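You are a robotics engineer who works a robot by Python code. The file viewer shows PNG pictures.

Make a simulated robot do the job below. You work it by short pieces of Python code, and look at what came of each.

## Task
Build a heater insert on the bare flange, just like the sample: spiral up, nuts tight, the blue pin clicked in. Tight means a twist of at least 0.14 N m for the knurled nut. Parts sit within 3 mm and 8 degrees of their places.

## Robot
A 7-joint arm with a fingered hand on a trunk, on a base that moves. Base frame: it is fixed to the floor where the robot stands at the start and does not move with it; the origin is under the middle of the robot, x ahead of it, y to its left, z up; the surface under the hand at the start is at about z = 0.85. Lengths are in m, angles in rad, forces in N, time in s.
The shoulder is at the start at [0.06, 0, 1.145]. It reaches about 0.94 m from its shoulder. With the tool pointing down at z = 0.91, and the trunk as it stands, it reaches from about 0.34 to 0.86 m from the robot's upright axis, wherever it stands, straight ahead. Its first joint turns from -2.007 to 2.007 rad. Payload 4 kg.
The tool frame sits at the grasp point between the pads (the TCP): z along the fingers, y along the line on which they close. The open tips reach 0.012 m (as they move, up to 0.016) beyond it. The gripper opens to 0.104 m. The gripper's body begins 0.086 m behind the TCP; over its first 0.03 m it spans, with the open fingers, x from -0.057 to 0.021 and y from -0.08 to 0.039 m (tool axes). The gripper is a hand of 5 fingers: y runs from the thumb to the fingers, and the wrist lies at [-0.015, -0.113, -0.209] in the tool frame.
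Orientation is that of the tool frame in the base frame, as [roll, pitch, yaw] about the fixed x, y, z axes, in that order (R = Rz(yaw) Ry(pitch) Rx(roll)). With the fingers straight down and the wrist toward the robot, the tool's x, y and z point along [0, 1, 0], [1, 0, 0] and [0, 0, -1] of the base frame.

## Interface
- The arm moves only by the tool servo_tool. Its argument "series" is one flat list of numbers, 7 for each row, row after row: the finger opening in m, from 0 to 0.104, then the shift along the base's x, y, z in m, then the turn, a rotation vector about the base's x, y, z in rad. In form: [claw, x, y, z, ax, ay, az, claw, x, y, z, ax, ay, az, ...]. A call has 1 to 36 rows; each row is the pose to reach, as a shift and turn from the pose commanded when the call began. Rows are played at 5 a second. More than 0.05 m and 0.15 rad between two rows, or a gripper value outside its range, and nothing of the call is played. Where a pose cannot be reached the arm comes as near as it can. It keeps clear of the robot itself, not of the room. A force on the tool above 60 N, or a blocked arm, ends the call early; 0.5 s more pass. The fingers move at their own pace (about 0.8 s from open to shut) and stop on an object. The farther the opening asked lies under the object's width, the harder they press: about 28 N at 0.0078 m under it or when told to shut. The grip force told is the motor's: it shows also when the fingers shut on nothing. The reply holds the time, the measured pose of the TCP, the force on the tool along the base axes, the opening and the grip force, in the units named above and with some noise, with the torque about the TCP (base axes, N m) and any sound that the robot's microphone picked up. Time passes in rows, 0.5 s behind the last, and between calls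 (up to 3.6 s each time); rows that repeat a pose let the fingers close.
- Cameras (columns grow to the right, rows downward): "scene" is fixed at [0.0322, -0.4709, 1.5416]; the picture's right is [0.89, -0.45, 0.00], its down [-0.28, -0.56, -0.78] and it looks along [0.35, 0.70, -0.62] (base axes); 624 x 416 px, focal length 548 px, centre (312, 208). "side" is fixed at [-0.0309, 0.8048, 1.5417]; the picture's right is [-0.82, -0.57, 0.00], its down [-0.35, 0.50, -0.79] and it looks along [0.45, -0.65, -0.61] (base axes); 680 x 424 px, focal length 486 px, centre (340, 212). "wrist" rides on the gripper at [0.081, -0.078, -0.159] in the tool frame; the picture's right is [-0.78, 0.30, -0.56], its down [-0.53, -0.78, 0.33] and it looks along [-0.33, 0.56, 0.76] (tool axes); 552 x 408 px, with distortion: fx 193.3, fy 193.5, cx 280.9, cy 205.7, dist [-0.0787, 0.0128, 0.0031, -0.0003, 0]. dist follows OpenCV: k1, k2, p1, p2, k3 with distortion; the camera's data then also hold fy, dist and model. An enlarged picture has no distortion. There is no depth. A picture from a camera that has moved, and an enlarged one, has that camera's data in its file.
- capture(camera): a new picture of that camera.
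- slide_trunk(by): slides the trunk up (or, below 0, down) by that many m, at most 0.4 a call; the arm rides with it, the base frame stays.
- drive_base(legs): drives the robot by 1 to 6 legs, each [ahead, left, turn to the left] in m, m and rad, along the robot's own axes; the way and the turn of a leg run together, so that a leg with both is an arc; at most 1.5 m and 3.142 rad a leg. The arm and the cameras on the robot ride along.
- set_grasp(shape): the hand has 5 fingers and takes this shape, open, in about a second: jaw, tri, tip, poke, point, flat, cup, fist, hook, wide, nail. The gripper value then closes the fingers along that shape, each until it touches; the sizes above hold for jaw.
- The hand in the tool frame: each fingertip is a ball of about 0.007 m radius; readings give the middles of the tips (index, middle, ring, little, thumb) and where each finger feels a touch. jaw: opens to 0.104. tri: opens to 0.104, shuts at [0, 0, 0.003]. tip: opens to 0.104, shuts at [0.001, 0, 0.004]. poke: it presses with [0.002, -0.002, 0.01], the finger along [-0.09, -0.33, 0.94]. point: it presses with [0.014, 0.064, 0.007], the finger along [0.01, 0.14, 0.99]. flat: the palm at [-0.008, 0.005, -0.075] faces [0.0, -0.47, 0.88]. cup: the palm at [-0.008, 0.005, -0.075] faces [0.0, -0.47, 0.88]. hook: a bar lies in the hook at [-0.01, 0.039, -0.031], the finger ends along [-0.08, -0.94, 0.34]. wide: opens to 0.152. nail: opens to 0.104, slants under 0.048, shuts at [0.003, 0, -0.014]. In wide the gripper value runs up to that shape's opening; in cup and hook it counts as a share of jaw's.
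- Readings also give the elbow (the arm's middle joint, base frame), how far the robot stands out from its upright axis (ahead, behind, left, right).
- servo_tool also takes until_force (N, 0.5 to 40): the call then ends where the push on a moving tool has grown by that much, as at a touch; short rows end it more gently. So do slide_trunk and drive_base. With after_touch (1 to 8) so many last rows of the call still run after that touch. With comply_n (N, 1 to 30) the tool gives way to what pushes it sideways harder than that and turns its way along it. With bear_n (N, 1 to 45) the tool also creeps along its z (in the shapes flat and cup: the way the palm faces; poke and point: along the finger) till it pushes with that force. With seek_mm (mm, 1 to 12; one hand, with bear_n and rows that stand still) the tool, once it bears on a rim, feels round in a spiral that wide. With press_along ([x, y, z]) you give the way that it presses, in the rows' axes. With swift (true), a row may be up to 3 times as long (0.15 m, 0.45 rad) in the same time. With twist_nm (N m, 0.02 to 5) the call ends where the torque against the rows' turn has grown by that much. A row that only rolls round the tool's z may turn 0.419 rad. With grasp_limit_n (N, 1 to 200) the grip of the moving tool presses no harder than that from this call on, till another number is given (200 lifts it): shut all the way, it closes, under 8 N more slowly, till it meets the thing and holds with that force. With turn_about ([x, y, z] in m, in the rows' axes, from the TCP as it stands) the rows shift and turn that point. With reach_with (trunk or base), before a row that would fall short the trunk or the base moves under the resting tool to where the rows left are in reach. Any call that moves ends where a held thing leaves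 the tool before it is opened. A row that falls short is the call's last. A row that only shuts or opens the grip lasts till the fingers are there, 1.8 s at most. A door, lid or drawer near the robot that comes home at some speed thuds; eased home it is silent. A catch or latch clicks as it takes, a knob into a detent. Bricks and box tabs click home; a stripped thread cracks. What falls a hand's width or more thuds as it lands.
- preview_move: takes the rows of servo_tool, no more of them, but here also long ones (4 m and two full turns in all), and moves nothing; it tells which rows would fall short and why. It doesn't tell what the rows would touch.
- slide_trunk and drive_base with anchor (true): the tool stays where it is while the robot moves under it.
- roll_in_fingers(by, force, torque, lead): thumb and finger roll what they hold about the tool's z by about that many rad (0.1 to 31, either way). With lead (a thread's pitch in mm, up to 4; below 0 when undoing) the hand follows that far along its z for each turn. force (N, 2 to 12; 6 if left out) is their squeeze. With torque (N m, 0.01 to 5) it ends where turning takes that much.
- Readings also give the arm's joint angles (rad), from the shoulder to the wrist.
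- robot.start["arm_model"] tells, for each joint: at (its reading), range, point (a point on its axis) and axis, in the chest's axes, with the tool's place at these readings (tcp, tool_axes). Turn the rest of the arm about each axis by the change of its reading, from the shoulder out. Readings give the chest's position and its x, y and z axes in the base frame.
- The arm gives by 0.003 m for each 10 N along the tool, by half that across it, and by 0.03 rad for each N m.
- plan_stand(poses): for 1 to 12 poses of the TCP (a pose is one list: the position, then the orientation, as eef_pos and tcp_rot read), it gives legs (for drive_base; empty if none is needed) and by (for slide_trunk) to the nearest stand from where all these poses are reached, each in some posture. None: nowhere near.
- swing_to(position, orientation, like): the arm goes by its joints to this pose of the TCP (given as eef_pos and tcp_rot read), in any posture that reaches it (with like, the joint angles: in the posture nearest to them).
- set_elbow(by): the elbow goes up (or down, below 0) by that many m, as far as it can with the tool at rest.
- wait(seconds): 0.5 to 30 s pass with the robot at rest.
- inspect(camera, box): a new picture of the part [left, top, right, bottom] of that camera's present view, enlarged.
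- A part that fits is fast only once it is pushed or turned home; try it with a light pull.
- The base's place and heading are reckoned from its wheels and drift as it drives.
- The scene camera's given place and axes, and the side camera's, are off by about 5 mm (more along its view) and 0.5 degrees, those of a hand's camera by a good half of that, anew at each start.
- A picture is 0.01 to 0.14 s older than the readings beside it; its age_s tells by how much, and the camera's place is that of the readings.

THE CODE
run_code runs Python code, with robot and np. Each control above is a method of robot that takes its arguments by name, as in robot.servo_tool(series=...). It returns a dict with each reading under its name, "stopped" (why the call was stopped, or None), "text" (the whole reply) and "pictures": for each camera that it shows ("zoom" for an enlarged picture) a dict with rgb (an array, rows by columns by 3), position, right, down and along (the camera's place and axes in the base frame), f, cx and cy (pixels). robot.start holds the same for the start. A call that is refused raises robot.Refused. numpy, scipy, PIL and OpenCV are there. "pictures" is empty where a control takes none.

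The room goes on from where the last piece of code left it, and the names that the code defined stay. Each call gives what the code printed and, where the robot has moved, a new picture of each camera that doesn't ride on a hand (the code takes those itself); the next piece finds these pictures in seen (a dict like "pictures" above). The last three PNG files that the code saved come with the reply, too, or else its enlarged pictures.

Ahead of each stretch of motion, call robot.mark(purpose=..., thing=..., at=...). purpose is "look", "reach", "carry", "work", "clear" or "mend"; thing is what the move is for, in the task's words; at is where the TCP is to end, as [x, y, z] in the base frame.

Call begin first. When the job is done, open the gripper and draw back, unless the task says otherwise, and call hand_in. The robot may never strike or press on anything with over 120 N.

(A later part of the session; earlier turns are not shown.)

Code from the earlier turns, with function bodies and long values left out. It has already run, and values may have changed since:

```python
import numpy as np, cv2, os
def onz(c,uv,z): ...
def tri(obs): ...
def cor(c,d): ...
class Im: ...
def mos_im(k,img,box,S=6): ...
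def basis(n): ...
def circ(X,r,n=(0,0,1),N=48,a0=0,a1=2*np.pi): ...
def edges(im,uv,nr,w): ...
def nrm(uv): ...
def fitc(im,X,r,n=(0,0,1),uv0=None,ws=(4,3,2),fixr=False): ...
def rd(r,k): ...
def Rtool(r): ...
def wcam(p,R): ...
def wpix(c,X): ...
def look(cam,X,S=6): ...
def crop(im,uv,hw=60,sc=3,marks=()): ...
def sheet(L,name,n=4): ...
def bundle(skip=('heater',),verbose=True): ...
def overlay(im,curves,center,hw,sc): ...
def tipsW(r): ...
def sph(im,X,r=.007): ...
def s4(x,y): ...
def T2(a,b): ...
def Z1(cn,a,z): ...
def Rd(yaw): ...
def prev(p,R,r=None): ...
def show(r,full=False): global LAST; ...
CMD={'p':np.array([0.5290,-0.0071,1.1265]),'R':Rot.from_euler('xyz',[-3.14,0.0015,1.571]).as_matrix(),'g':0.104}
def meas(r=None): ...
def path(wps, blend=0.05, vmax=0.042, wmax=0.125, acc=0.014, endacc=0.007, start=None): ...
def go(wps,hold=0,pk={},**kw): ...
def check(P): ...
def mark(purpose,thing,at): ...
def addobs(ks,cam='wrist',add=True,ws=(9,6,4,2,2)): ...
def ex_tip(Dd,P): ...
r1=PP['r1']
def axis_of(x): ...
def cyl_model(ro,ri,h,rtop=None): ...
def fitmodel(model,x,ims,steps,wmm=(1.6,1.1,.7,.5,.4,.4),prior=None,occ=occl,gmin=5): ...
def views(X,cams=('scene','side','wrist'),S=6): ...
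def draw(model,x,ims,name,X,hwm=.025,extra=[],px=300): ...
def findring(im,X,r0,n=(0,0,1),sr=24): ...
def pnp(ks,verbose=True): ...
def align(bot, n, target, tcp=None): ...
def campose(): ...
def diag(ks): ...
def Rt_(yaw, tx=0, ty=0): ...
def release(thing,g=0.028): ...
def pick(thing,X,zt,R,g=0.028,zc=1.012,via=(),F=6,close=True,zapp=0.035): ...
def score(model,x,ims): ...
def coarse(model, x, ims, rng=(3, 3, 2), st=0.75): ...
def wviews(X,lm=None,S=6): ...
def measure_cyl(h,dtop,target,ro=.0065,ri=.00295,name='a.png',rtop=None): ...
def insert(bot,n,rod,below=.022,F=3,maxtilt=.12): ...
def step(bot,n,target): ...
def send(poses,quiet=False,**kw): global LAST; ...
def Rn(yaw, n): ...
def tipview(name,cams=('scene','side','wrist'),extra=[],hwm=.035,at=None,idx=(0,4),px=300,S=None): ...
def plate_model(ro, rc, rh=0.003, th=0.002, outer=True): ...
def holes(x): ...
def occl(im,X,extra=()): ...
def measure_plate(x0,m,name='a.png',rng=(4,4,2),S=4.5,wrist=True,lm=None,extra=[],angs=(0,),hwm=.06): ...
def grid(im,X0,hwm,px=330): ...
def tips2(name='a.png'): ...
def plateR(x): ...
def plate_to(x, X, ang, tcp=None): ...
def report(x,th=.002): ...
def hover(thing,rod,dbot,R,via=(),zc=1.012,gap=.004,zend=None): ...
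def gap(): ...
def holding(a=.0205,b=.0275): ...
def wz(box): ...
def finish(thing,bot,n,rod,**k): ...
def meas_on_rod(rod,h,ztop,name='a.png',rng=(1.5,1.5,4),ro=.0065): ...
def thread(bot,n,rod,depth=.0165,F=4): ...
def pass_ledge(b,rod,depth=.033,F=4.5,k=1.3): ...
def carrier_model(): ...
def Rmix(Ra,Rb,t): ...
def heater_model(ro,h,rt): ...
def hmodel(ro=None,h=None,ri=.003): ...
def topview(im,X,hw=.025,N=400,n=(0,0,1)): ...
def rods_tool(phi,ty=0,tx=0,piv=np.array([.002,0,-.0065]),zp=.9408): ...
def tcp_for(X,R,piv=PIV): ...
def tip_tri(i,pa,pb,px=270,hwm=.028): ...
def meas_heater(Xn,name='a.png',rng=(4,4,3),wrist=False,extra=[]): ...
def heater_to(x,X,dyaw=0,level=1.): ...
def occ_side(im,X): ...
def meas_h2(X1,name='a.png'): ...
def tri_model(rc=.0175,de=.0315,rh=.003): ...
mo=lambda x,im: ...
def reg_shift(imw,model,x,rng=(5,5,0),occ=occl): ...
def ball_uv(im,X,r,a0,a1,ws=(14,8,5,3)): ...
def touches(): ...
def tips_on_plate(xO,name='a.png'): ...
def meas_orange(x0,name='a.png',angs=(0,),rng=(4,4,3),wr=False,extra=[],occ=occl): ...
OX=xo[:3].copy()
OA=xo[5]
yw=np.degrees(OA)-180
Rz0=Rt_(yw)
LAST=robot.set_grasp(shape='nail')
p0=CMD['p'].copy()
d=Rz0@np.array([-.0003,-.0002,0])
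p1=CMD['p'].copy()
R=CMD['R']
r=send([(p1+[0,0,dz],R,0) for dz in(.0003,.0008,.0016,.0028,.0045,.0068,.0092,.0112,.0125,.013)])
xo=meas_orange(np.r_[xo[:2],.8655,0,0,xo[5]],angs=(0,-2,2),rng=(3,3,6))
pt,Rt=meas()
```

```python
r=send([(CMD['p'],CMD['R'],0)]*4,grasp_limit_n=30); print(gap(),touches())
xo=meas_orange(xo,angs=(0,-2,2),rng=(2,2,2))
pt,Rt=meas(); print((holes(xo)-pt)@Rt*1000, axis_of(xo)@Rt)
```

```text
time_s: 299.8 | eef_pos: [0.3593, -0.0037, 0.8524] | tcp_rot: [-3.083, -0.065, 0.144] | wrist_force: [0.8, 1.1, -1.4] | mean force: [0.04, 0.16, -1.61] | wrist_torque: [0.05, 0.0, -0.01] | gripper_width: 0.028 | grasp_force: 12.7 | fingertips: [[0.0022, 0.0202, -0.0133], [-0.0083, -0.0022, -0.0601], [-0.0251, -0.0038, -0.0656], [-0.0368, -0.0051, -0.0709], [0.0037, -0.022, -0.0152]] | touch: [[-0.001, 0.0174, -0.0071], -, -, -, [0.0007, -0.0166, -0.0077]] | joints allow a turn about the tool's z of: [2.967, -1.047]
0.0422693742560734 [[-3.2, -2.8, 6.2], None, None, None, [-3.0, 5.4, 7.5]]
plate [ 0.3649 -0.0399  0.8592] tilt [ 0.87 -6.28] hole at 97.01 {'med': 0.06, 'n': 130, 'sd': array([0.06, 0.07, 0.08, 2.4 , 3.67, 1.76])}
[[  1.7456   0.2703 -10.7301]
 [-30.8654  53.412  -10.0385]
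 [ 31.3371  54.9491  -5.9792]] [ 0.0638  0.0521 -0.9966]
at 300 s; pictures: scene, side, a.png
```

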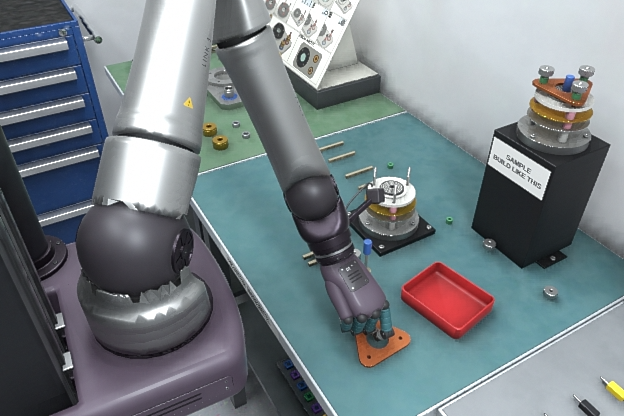

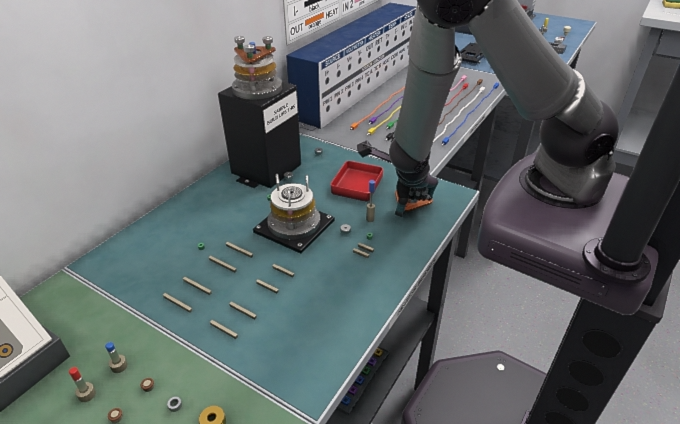

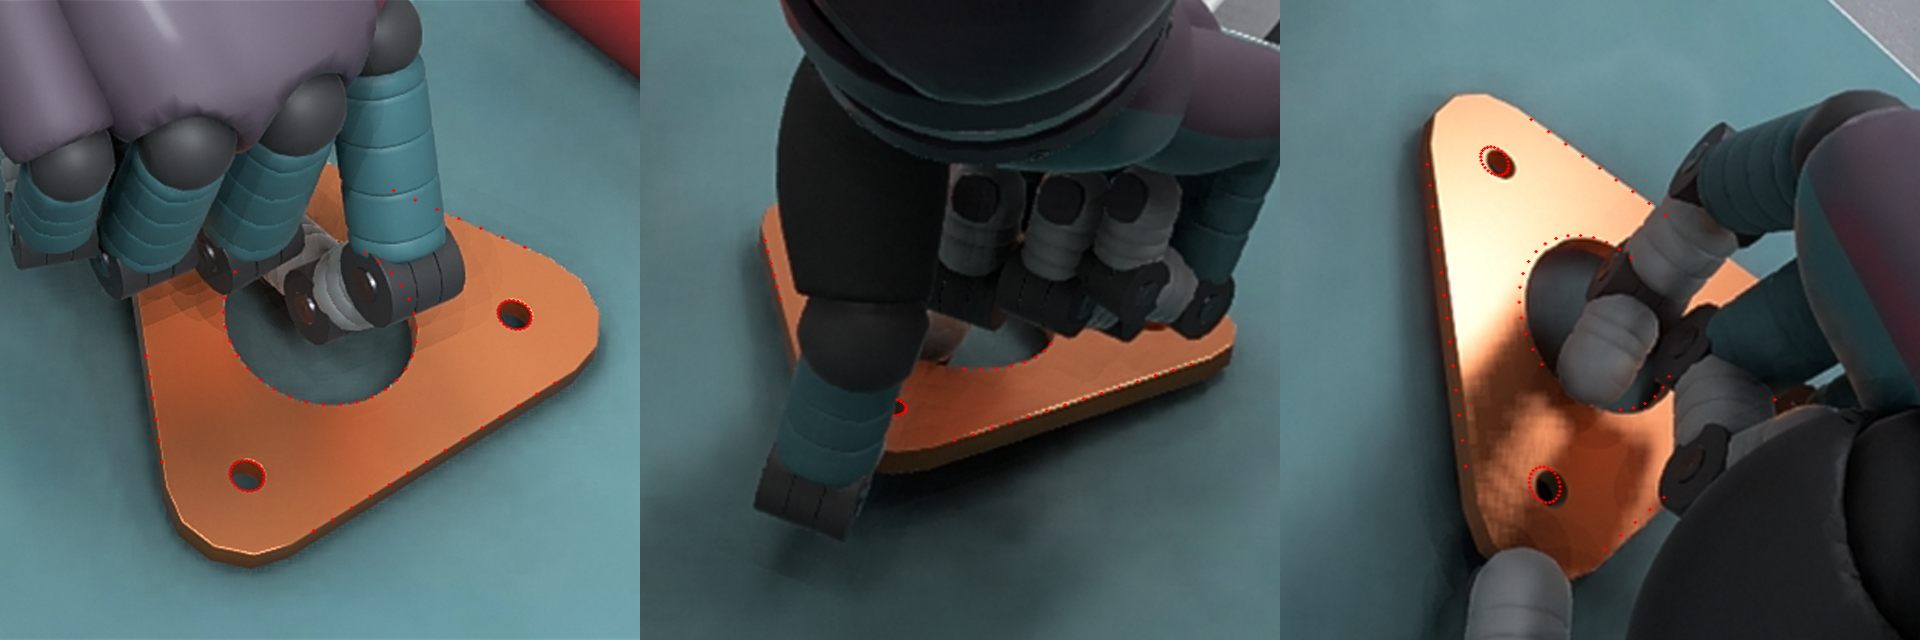

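```python
r=send([(CMD['p'],CMD['R'],.019)]*4,grasp_limit_n=200); print(gap(),touches())
```

```text
time_s: 300.8 | eef_pos: [0.3593, -0.0037, 0.8524] | tcp_rot: [-3.083, -0.065, 0.144] | wrist_force: [0.4, -0.3, -1.8] | mean force: [-0.09, -0.03, -1.48] | wrist_torque: [0.05, 0.01, -0.03] | gripper_width: 0.028 | grasp_force: 12.6 | fingertips: [[0.0022, 0.0202, -0.0133], [-0.009, -0.0021, -0.0588], [-0.0251, -0.0038, -0.0656], [-0.0368, -0.0051, -0.0709], [0.0016, -0.0236, -0.0149]] | touch: [[-0.0019, 0.0166, -0.0067], -, -, -, [0.0011, -0.0181, -0.0079]] | joints allow a turn about the tool's z of: [2.967, -1.047]
0.04383332065906027 [[-4.1, -3.6, 6.6], None, None, None, [-0.5, 5.5, 7.0]]
at 301 s; pictures: scene, side
```

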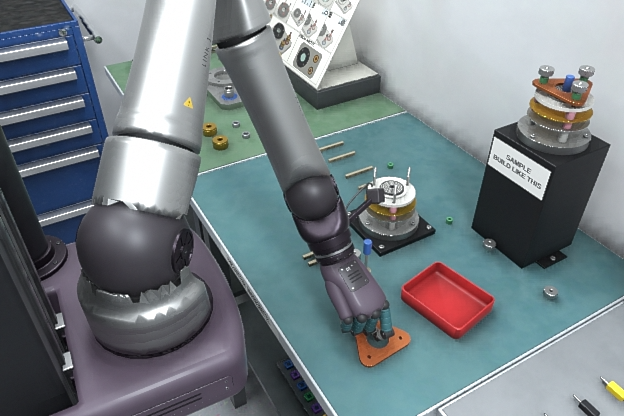

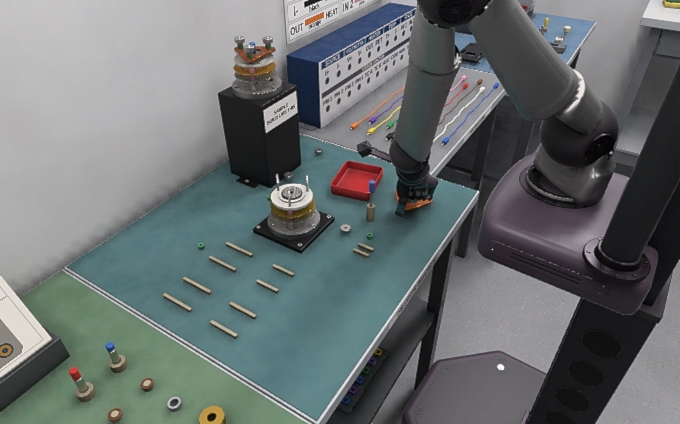

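```python
def nailzoom(name='a.png'):
    T=tipsW(LAST); L=[]
    for i in (0,4):
        for cn in ('scene','side','wrist'):
            Xc=T[i]-[0,0,.005]; im=look(cn,Xc); hw=im.c['f']*.016/np.linalg.norm(im.c['p']-Xc); a=overlay(im,[],Xc,hw,270/hw)
            L.append(np.clip(255*(a/255.)**.6,0,255).astype(np.uint8))
    sheet(L,name,3)
nailzoom()
xo=meas_orange(xo,name='b.png',angs=(0,),rng=(1,1,1))
a_,b_,n_=basis(axis_of(xo)); 
for k in (1,2):
    an=xo[5]+k*2*np.pi/3
    for da in(-.35,-.09,.09,.35): print(round((xo[:3]+(.0519 if abs(da)<.1 else .0455)*(np.cos(an+da)*a_+np.sin(an+da)*b_))[2]-.8555,4),end=' ')
```

```text
plate [ 0.3651 -0.0399  0.8593] tilt [ 1.42 -5.91] hole at 97.63 {'med': 0.061, 'n': 127, 'sd': array([0.06, 0.07, 0.08, 2.38, 4.49, 1.83])}
0.0035 0.002 0.0011 0.0004 -0.0002 0.0002 0.001 0.0025
at 301 s; pictures: a.png, b.png
```

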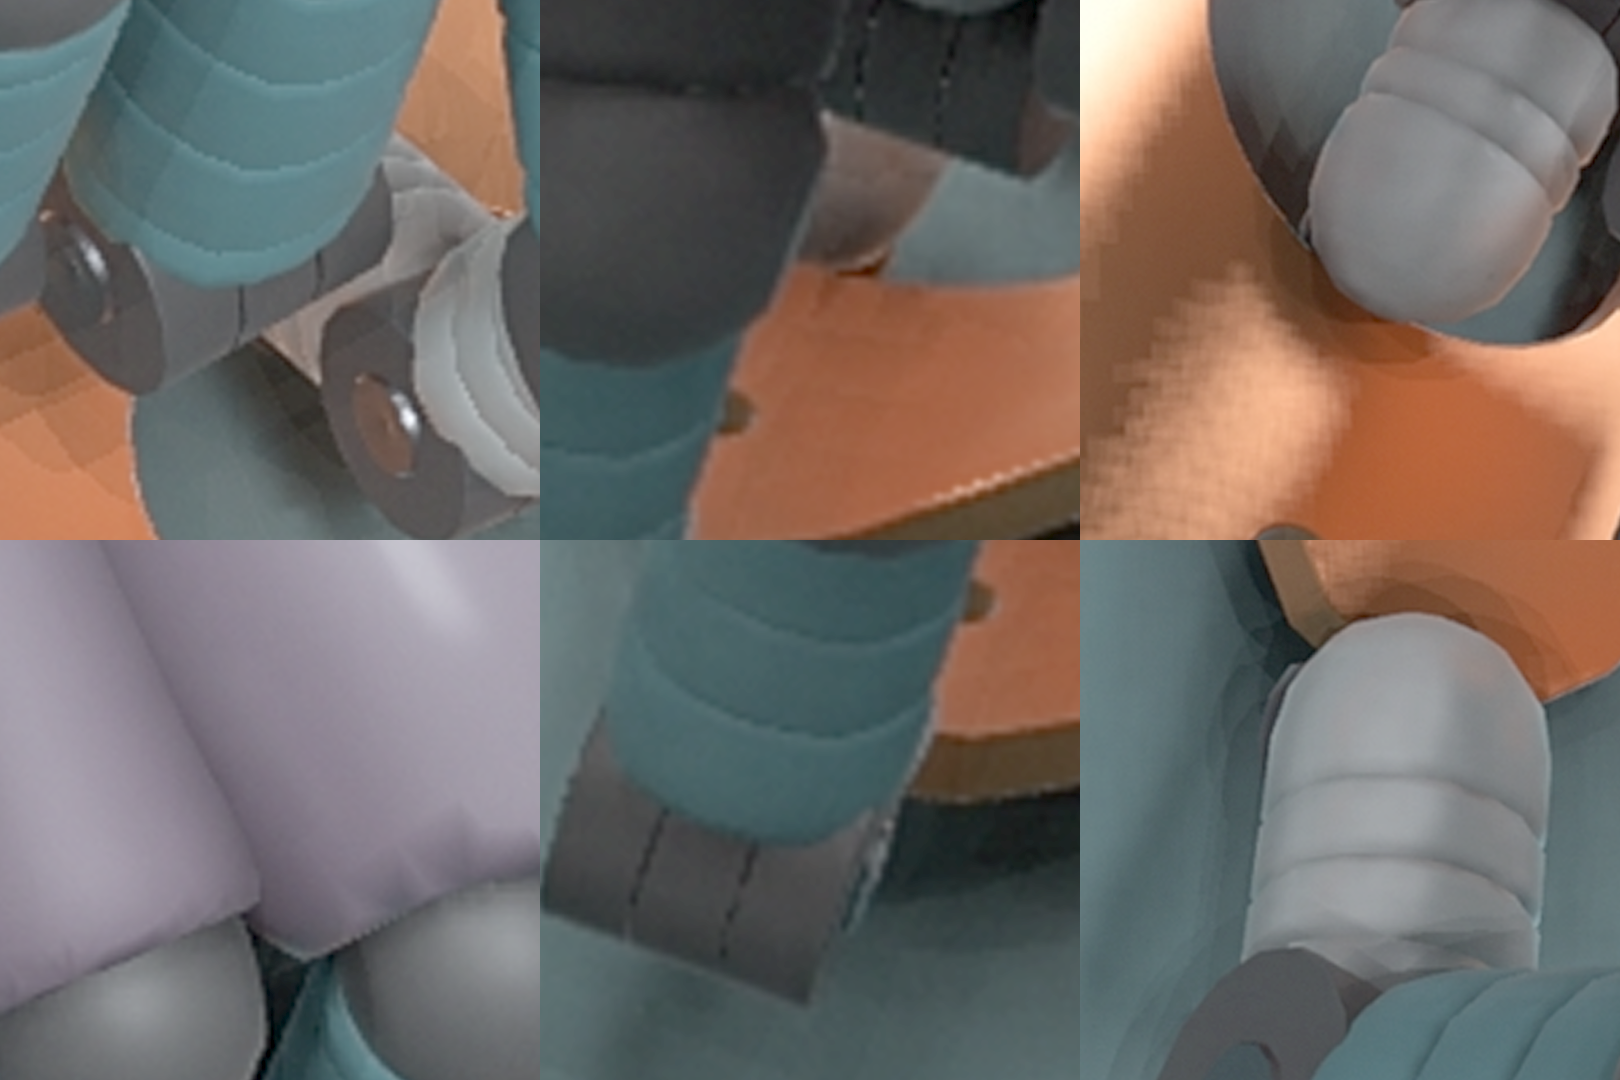

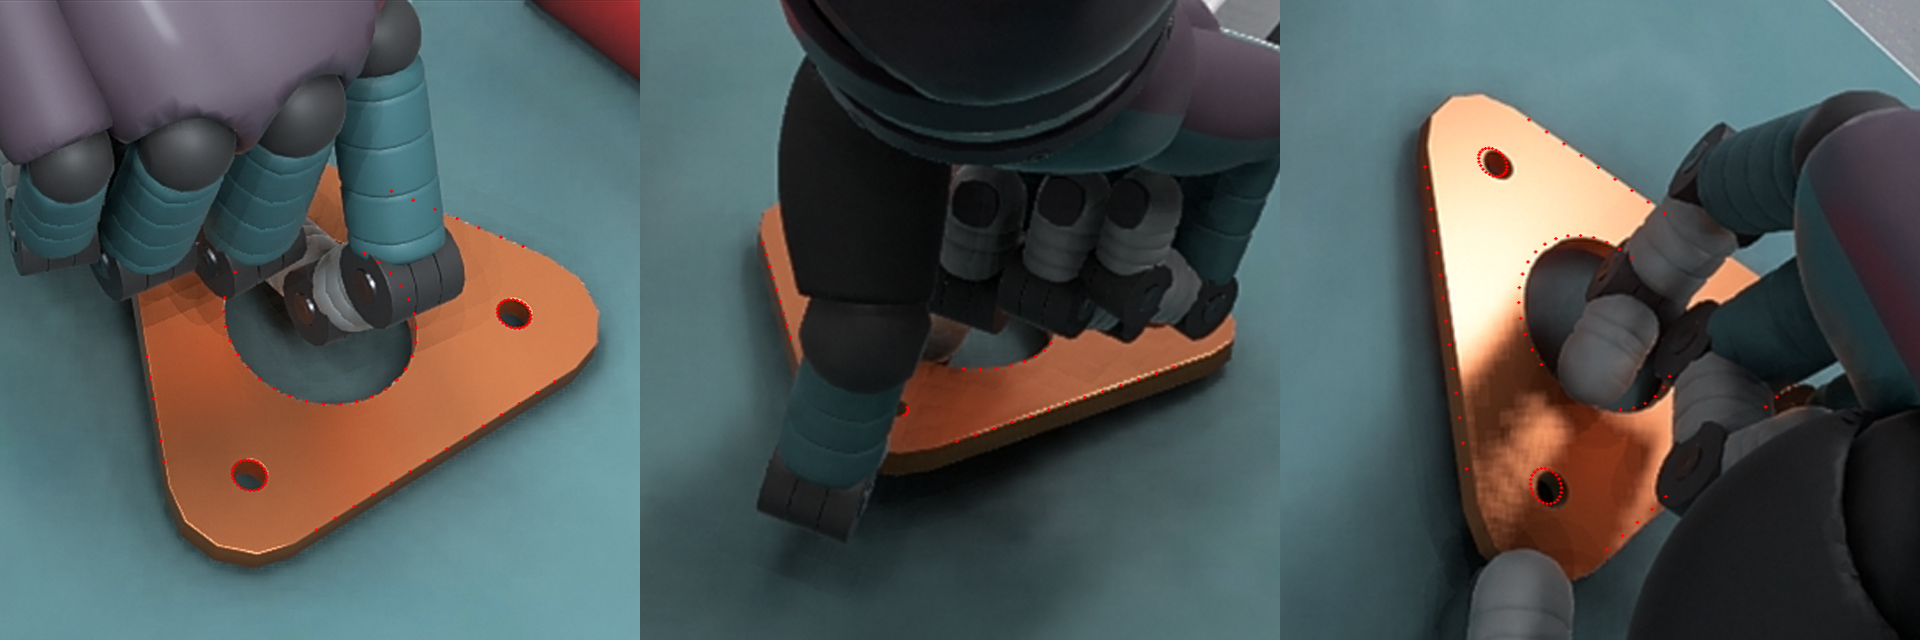

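```python
p0=CMD['p'].copy(); R0_=CMD['R']; R=Rt_(yw,1.2,4); mark('mend','orange triangle plate',p0-[0,0,.0068])
r=send([(p0-[0,0,dz],Rmix(R0_,R,f),g) for dz,f,g in((.002,.3,.019),(.0045,.7,.019),(.006,1,.019),(.0066,1,.036),(.0068,1,.036))],until_force=10); print(gap(),touches())
xo=meas_orange(np.r_[xo[:2],.8555,0,0,xo[5]],name='b.png',angs=(0,),rng=(2,2,1))
OX=xo[:3].copy(); OA=xo[5]; u=np.array([np.cos(OA),np.sin(OA),0]); OG=OX+u*.0346; Rz0=Rt_(np.degrees(OA)-180)
tips_on_plate(np.r_[OX,0,0,OA])
```

```text
time_s: 302.8 | eef_pos: [0.3597, -0.0054, 0.8464] | tcp_rot: [-3.124, -0.069, 0.148] | wrist_force: [-0.1, 0.1, 0.3] | wrist_torque: [0.05, -0.01, 0.02] | gripper_width: 0.0359 | grasp_force: 0.0 | fingertips: [[0.0023, 0.0249, -0.0133], [-0.0089, -0.0037, -0.0484], [-0.0255, -0.0065, -0.0563], [-0.0365, -0.0067, -0.0628], [0.0016, -0.0258, -0.0152]] | joints allow a turn about the tool's z of: [2.967, -0.873]
0.05074041781459825 None
plate [ 0.3658 -0.0392  0.8555] tilt [-0.11  0.02] hole at 98.06 {'med': 0.066, 'n': 119, 'sd': array([0.07, 0.08, 0.09, 2.6 , 4.5 , 2.18])}
apparent shift mm [-1.41 -0.93 -0.94] {'med': 0.07, 'n': 98, 'sd': array([0.08, 0.15, 0.22])}
0.19758243996272756 0.22848494472482042
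thumb [ -1.35 -25.43  -6.67]
index [-0.35 25.04 -3.94]
by readings [[ -0.98 -25.24  -6.67]
 [  0.28  25.41  -3.94]]
at 303 s; pictures: scene, side, b.png, a.png
```

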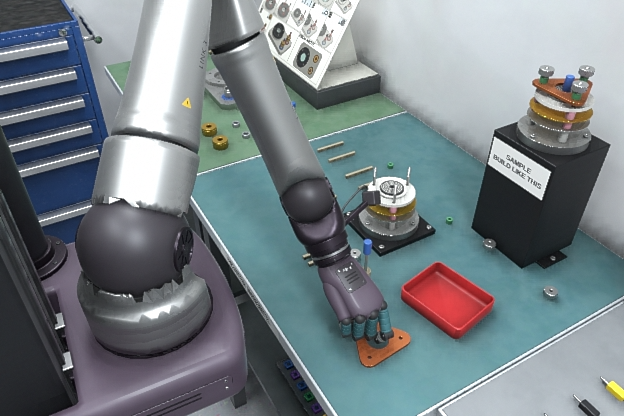

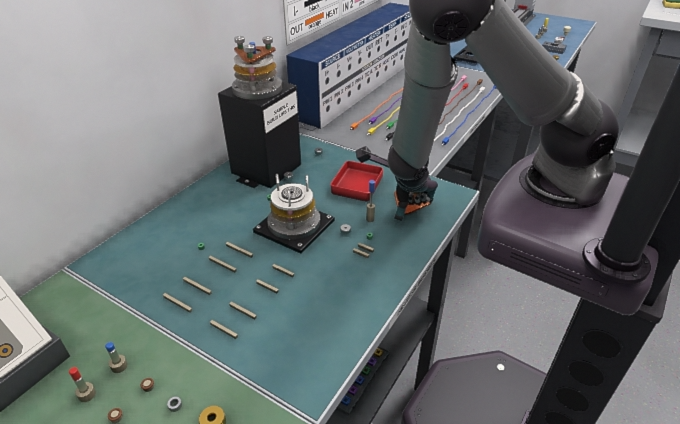

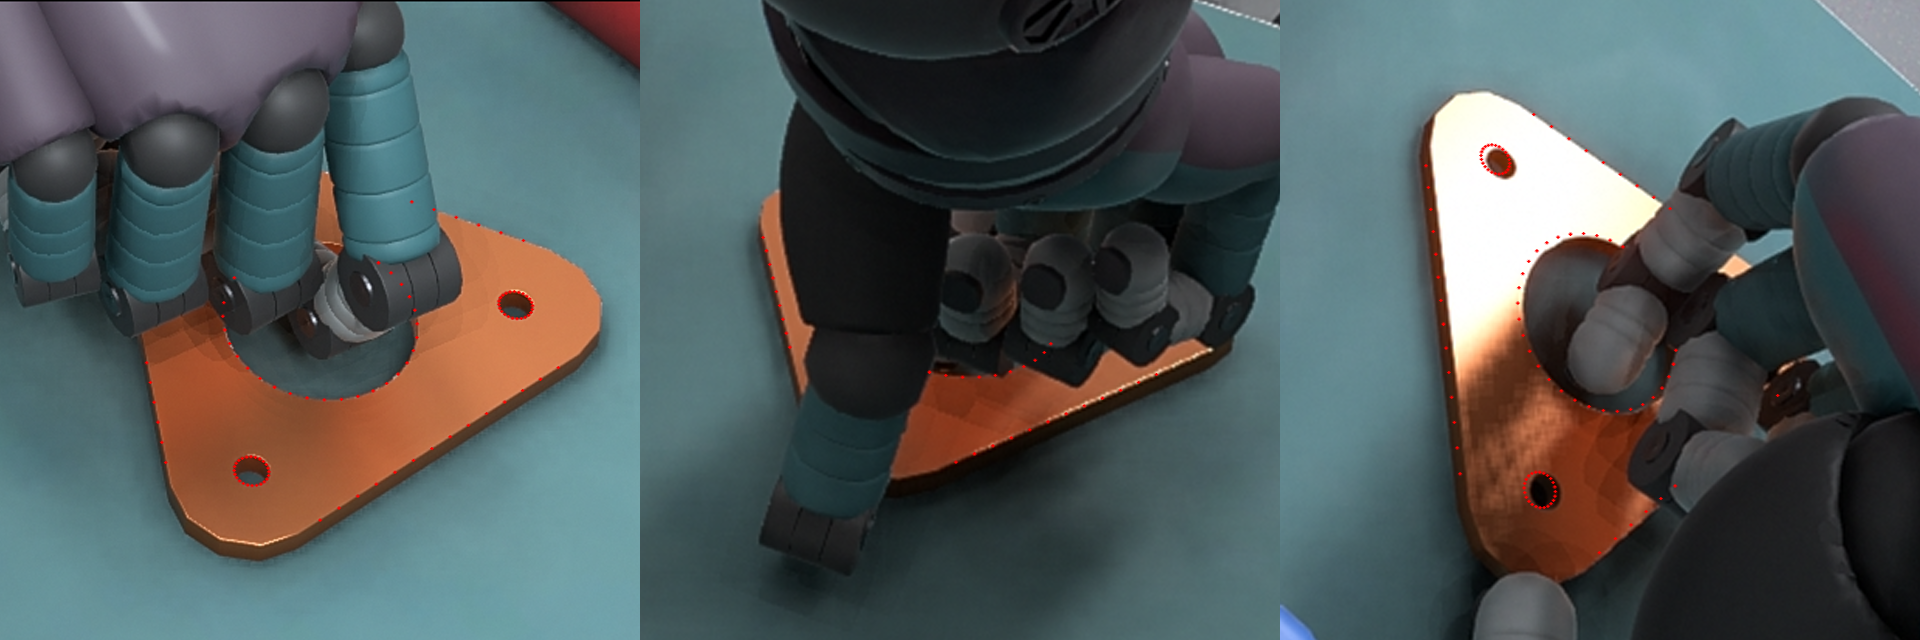

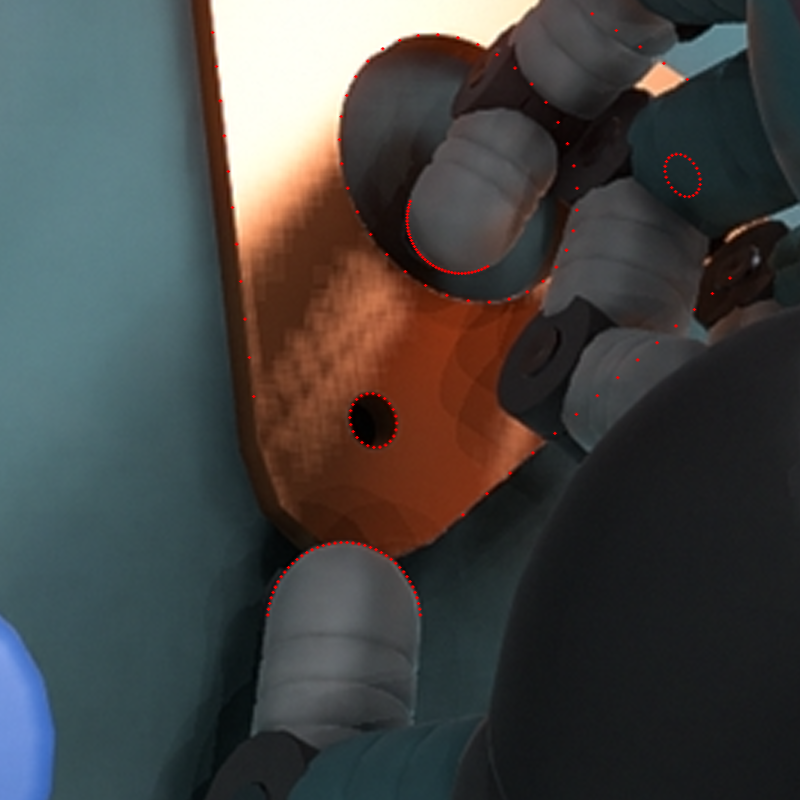

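```python
p1=CMD['p']+Rz0@np.array([.0026,.0002,.0007]); R=Rt_(np.degrees(OA)-180,0.2,4)
r=send([(p1,R,.036)]*2+[(p1,R,0)]*5,grasp_limit_n=26); print(gap(),touches())
xo=meas_orange(xo,name='b.png',angs=(0,),rng=(2,2,1)); pt,Rt=meas(); print((holes(xo)-pt)@Rt*1000, axis_of(xo)@Rt)
```

```text
time_s: 305.6 | eef_pos: [0.3622, -0.0047, 0.8475] | tcp_rot: [-3.135, -0.071, 0.148] | wrist_force: [-1.1, -0.3, 2.1] | mean force: [-0.13, 0.04, 1.26] | wrist_torque: [0.03, 0.02, 0.0] | gripper_width: 0.0279 | grasp_force: 11.8 | fingertips: [[0.0027, 0.0212, -0.013], [-0.0086, -0.0028, -0.0587], [-0.0249, -0.0046, -0.0648], [-0.0364, -0.0043, -0.0706], [0.0018, -0.023, -0.0137]] | touch: [[0.0023, 0.0166, -0.0069], -, -, -, [-0.0012, -0.0184, -0.0075]] | joints allow a turn about the tool's z of: [2.967, -0.698]
0.04421470343675281 [[-0.4, -4.6, 6.1], None, None, None, [-3.0, 4.6, 6.2]]
plate [ 0.3677 -0.0385  0.8555] tilt [-0.15  0.04] hole at 99.86 {'med': 0.06, 'n': 130, 'sd': array([0.06, 0.07, 0.07, 2.42, 4.02, 1.85])}
[[  0.1843  -1.7659  -7.9202]
 [-29.6097  52.954  -10.3828]
 [ 32.5794  51.4811  -6.0996]] [ 0.0685 -0.0076 -0.9976]
at 306 s; pictures: scene, side, b.png
```

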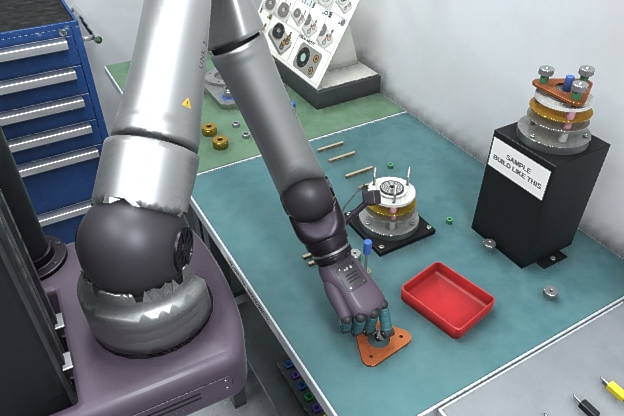

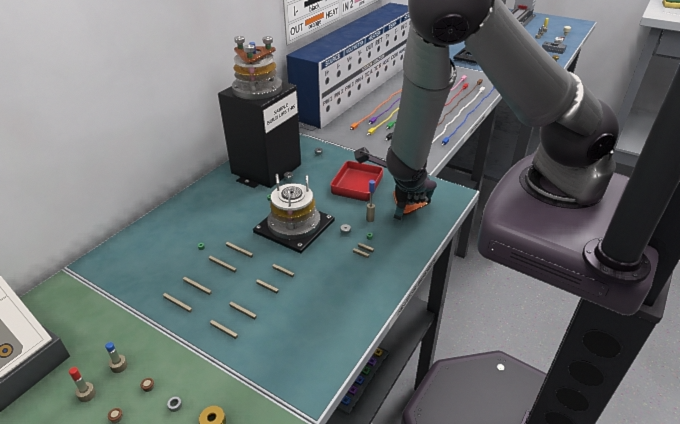

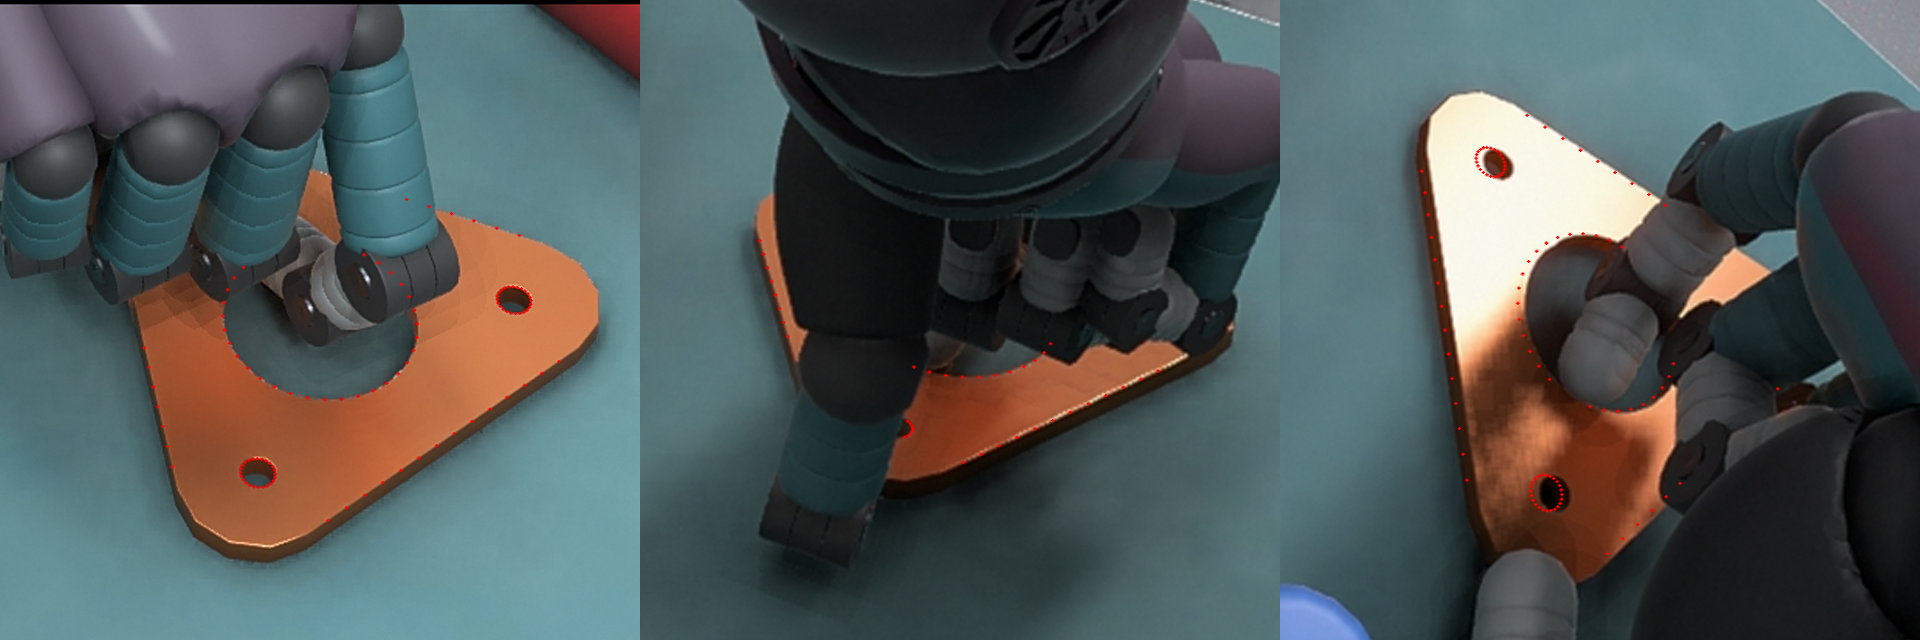

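```python
p0=CMD['p'].copy(); R=CMD['R']
r=send([(p0-[0,0,dz],R,0) for dz in(.0008,.0016,.0024,.0028,.0028,.0028,.0028)],grasp_limit_n=24); print(gap(),touches())
xo=meas_orange(xo,name='b.png',angs=(0,),rng=(2,2,1)); pt,Rt=meas(); print((holes(xo)-pt)@Rt*1000, axis_of(xo)@Rt); print(LAST['text'])
```

```text
time_s: 307.2 | eef_pos: [0.3616, -0.004, 0.8454] | tcp_rot: [-3.14, -0.071, 0.146] | wrist_force: [-0.1, 1.0, 10.7] | mean force: [-0.98, 1.46, 9.8] | wrist_torque: [0.01, 0.0, -0.07] | gripper_width: 0.028 | grasp_force: 24.2 | fingertips: [[0.0052, 0.0209, -0.0132], [-0.0086, -0.0028, -0.0587], [-0.0251, -0.0052, -0.0664], [-0.0364, -0.0043, -0.0706], [0.0025, -0.0229, -0.0154]] | touch: [[0.0038, 0.0169, -0.0074], -, -, -, [0.0004, -0.0183, -0.007]] | joints allow a turn about the tool's z of: [2.967, -0.698]
0.04393825212727516 [[-1.4, -4.0, 5.8], None, None, None, [-2.1, 4.6, 8.4]]
plate [ 0.3697 -0.0383  0.8554] tilt [-0.1   0.04] hole at 102.79 {'med': 0.071, 'n': 131, 'sd': array([0.06, 0.07, 0.07, 2.46, 3.87, 1.79])}
[[  0.9463  -0.768   -9.944 ]
 [-25.9073  55.4711 -11.9542]
 [ 36.1112  50.6722  -7.6336]] [ 0.0693 -0.0026 -0.9976]
time_s: 307.2
eef_pos: [0.3616, -0.004, 0.8454]
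tcp_rot: [-3.14, -0.071, 0.146]
wrist_force: [-0.1, 1.0, 10.7]
mean force: [-0.98, 1.46, 9.8]
wrist_torque: [0.01, 0.0, -0.07]
gripper_width: 0.028
grasp_force: 24.2
shape: nail
fingertips: [[0.0052, 0.0209, -0.0132], [-0.0086, -0.0028, -0.0587], [-0.0251, -0.0052, -0.0664], [-0.0364, -0.0043, -0.0706], [0.0025, -0.0229, -0.0154]]
touch: [[0.0038, 0.0169, -0.0074], -, -, -, [0.0004, -0.0183, -0.007]]
joint angles: [-0.923, 0.878, -0.571, 2.288, -0.686, 0.305, 2.627]
elbow: [0.2209, 0.2153, 1.3689]
joints allow a turn about the tool's z of: [2.967, -0.698]
trunk travel left (down, up): [-0.729, 0.261]
robot x, y, heading: [0.0024, 0.0024, -0.002]
stands out: [0.385, 0.276, 0.297, 0.276]
chest position: [0.0011, 0.0016, 1.1499]
chest axes: [[1.0, 0.0, -0.0004], [0.0, 1.0, -0.0016], [0.0004, 0.0016, 1.0]]
at 307 s; pictures: scene, side, b.png
```

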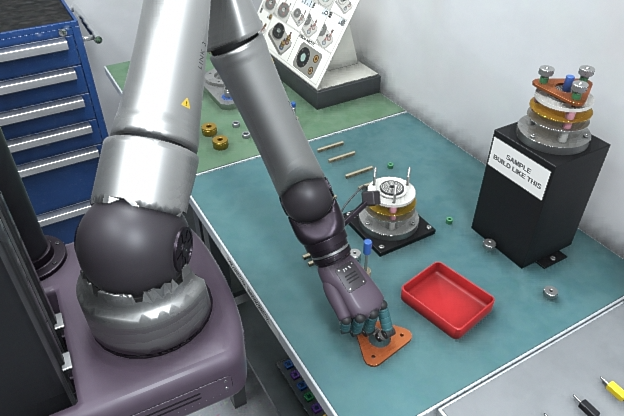

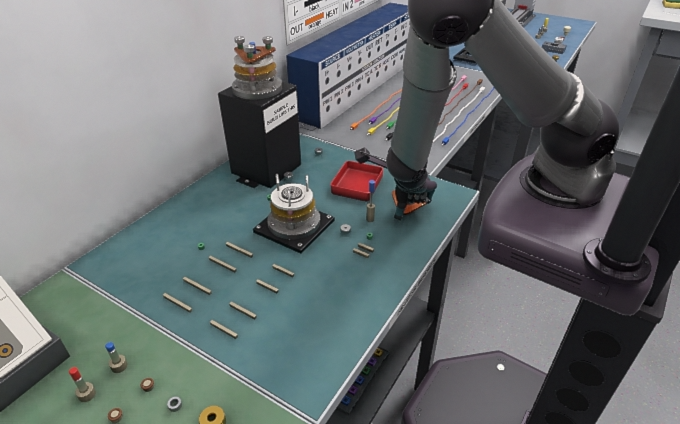

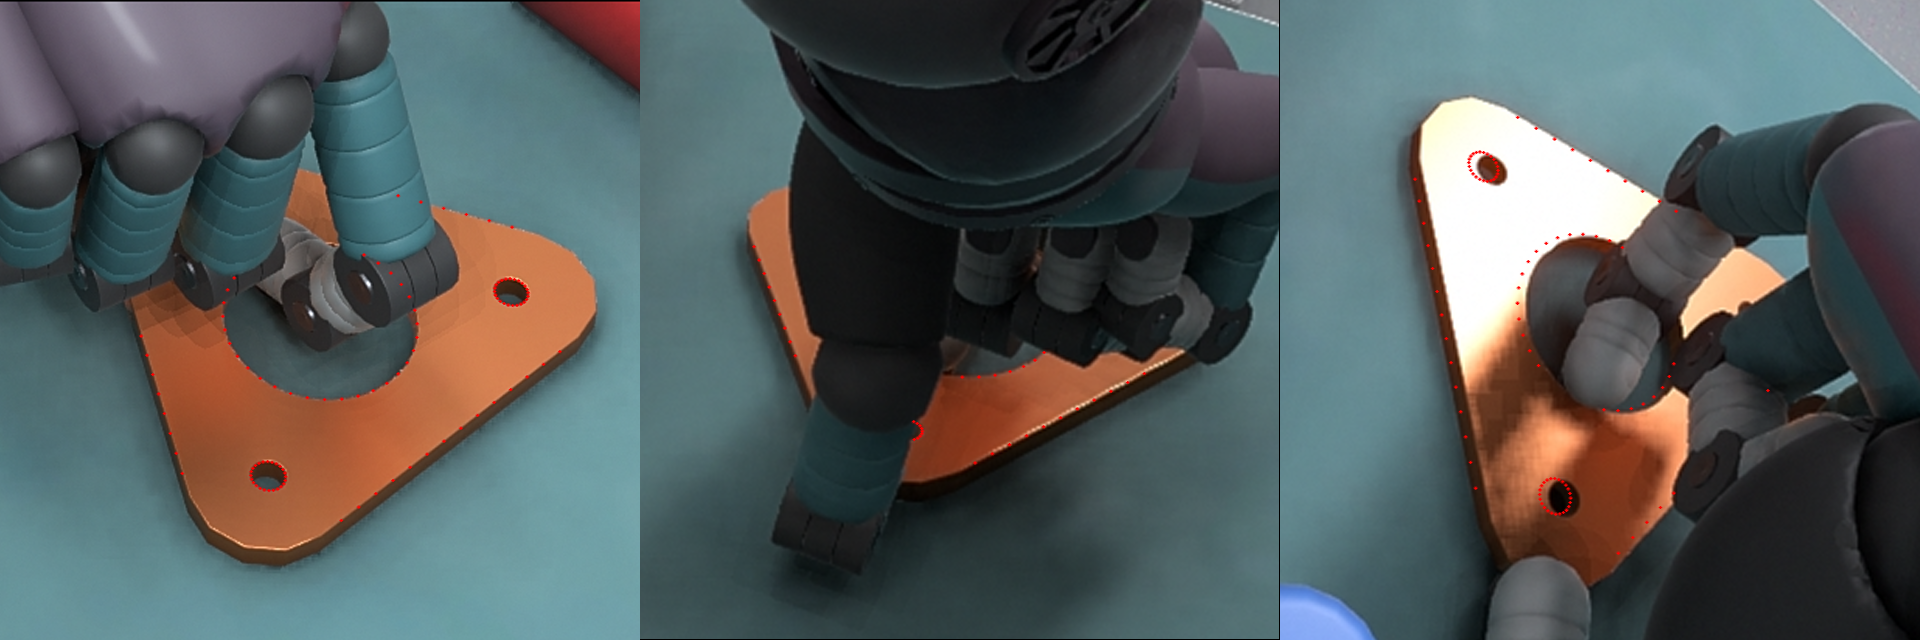

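```python
Xr=np.array([.362,.1665,.8583]); imr=views(Xr,cams=('scene','side'),S=5)
sheet([topview(i,Xr,.075,750) for i in imr],'a.png',2)
L=[]
for im in imr:
    hw=im.c['f']*.06/np.linalg.norm(im.c['p']-Xr); L.append(overlay(im,[],Xr,hw,350/hw))
sheet(L,'b.png',2)
```

```text
at 307 s; pictures: a.png, b.png
```

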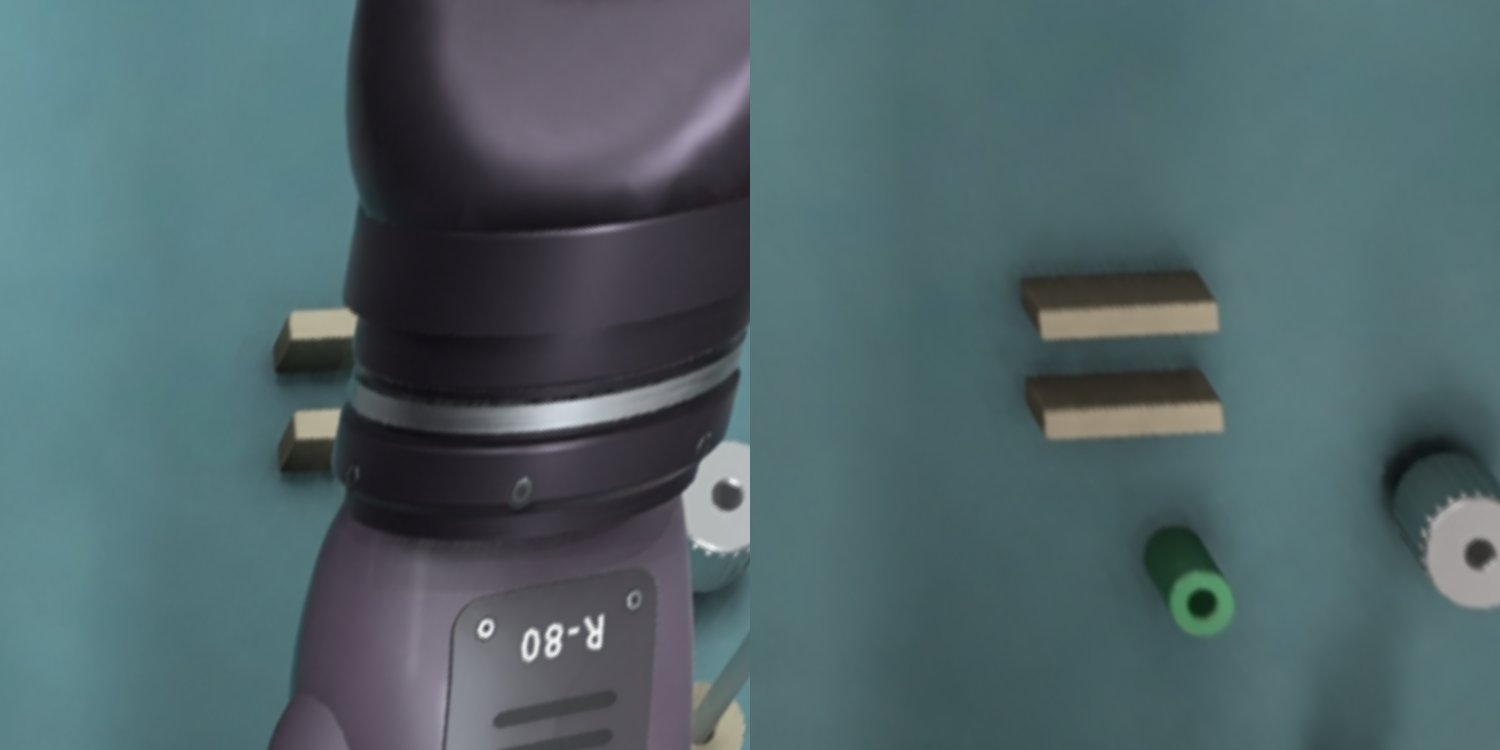

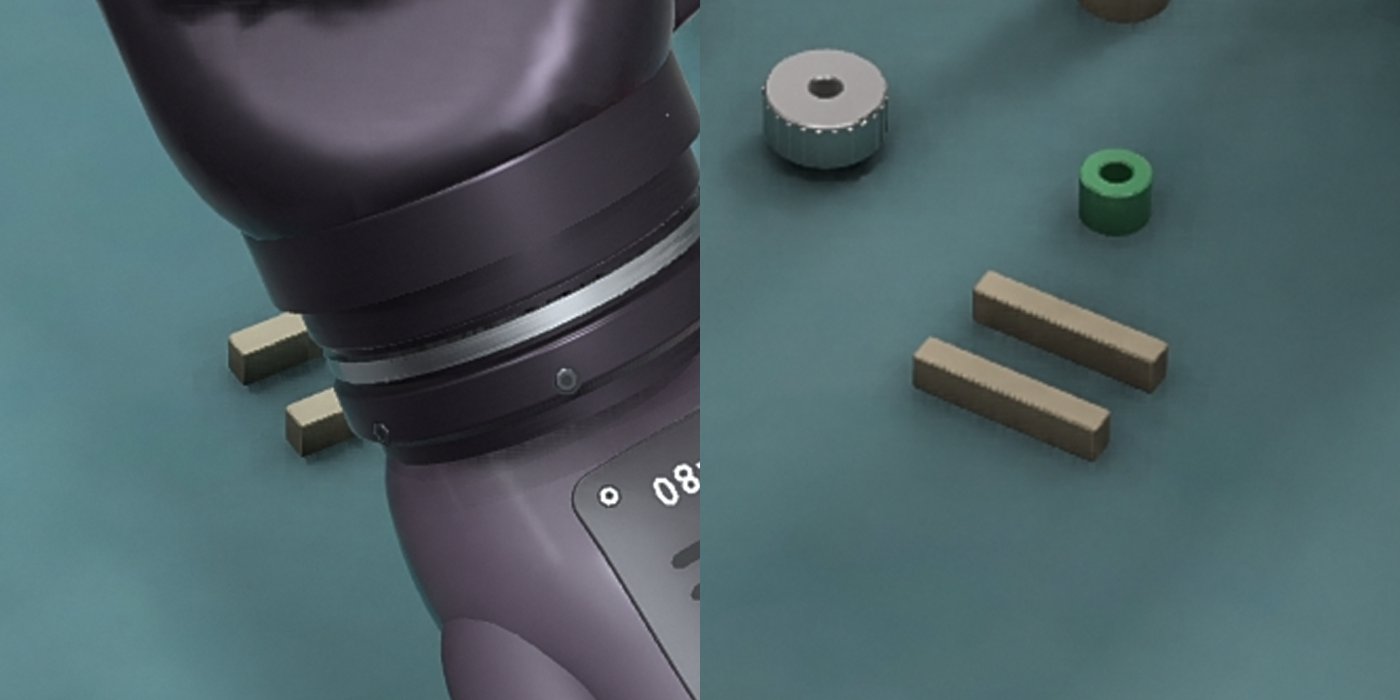

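```python
RAIL=np.array([.3631,.1674,.8583])
p0=CMD['p'].copy(); R=CMD['R']; mark('mend','orange triangle plate',[.346,.197,.855])
r=send([(p0+[0,0,dz],R,0) for dz in(0,.0005,.001)],grasp_limit_n=15); print(gap(),touches())
xo=meas_orange(xo,name='b.png',angs=(0,-2,-4),rng=(3,3,1)); pt,Rt=meas(); H=(holes(xo)-pt)@Rt*1000; print(H)
if abs(H[1,0]+H[2,0])/2-H[0,0]<3.2:
    p1=CMD['p'].copy()
    r=send([(p1+[0,0,dz],R,0) for dz in(.001,.0025,.0045,.007,.0095,.012,.014,.0155,.016)]); print(gap(),touches())
    xo=meas_orange(xo+[0,0,.010,0,0,0],angs=(0,-2,2),rng=(3,3,6)); pt,Rt=meas(); print((holes(xo)-pt)@Rt*1000, axis_of(xo)@Rt)
```

```text
time_s: 308.2 | eef_pos: [0.3619, -0.0041, 0.8459] | tcp_rot: [-3.137, -0.072, 0.149] | wrist_force: [0.7, -0.4, 7.1] | wrist_torque: [0.02, 0.01, 0.04] | gripper_width: 0.0281 | grasp_force: 15.2 | fingertips: [[0.0023, 0.0208, -0.0127], [-0.0086, -0.0028, -0.0587], [-0.0251, -0.0052, -0.0664], [-0.0364, -0.0043, -0.0706], [0.0027, -0.0231, -0.015]] | touch: [[-0.0008, 0.0164, -0.0081], -, -, -, [-0.0002, -0.0184, -0.0068]] | joints allow a turn about the tool's z of: [2.967, -0.698]
0.04396202907055132 [[-3.1, -4.4, 4.6], None, None, None, [-2.9, 4.7, 8.2]]
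plate [ 0.3664 -0.039   0.8554] tilt [-0.13 -0.09] hole at 97.62 {'med': 0.067, 'n': 131, 'sd': array([0.06, 0.09, 0.09, 2.61, 4.21, 1.89])}
[[  0.539   -0.8496  -9.5382]
 [-31.4285  52.6319 -11.9491]
 [ 30.7664  53.6538  -7.6189]]
time_s: 310.3 | eef_pos: [0.3621, -0.0051, 0.8575] | tcp_rot: [-3.137, -0.07, 0.147] | wrist_force: [-0.2, -0.3, 0.5] | wrist_torque: [0.01, 0.01, 0.02] | gripper_width: 0.009 | grasp_force: 0.0 | fingertips: [[0.0033, 0.0099, -0.0129], [-0.0091, -0.004, -0.0481], [-0.0245, -0.0086, -0.0545], [-0.036, -0.0077, -0.0618], [0.0025, -0.014, -0.0138]] | joints allow a turn about the tool's z of: [2.967, -0.873] | stopped in row 9: the held thing left the tool; the commanded pose is now the measured one
0.023930315501472187 None
plate [ 0.3696 -0.0405  0.8555] tilt [-0.08 -0.  ] hole at 100.25 {'med': 0.068, 'n': 147, 'sd': array([0.05, 0.07, 0.07, 2.26, 3.75, 1.75])}
[[  0.9165   0.1583   2.0802]
 [-28.4542  55.1145  -0.1963]
 [ 33.7216  53.1472   4.0808]] [ 0.0685 -0.0047 -0.9976]
at 311 s; pictures: scene, side, b.png, a.png
```

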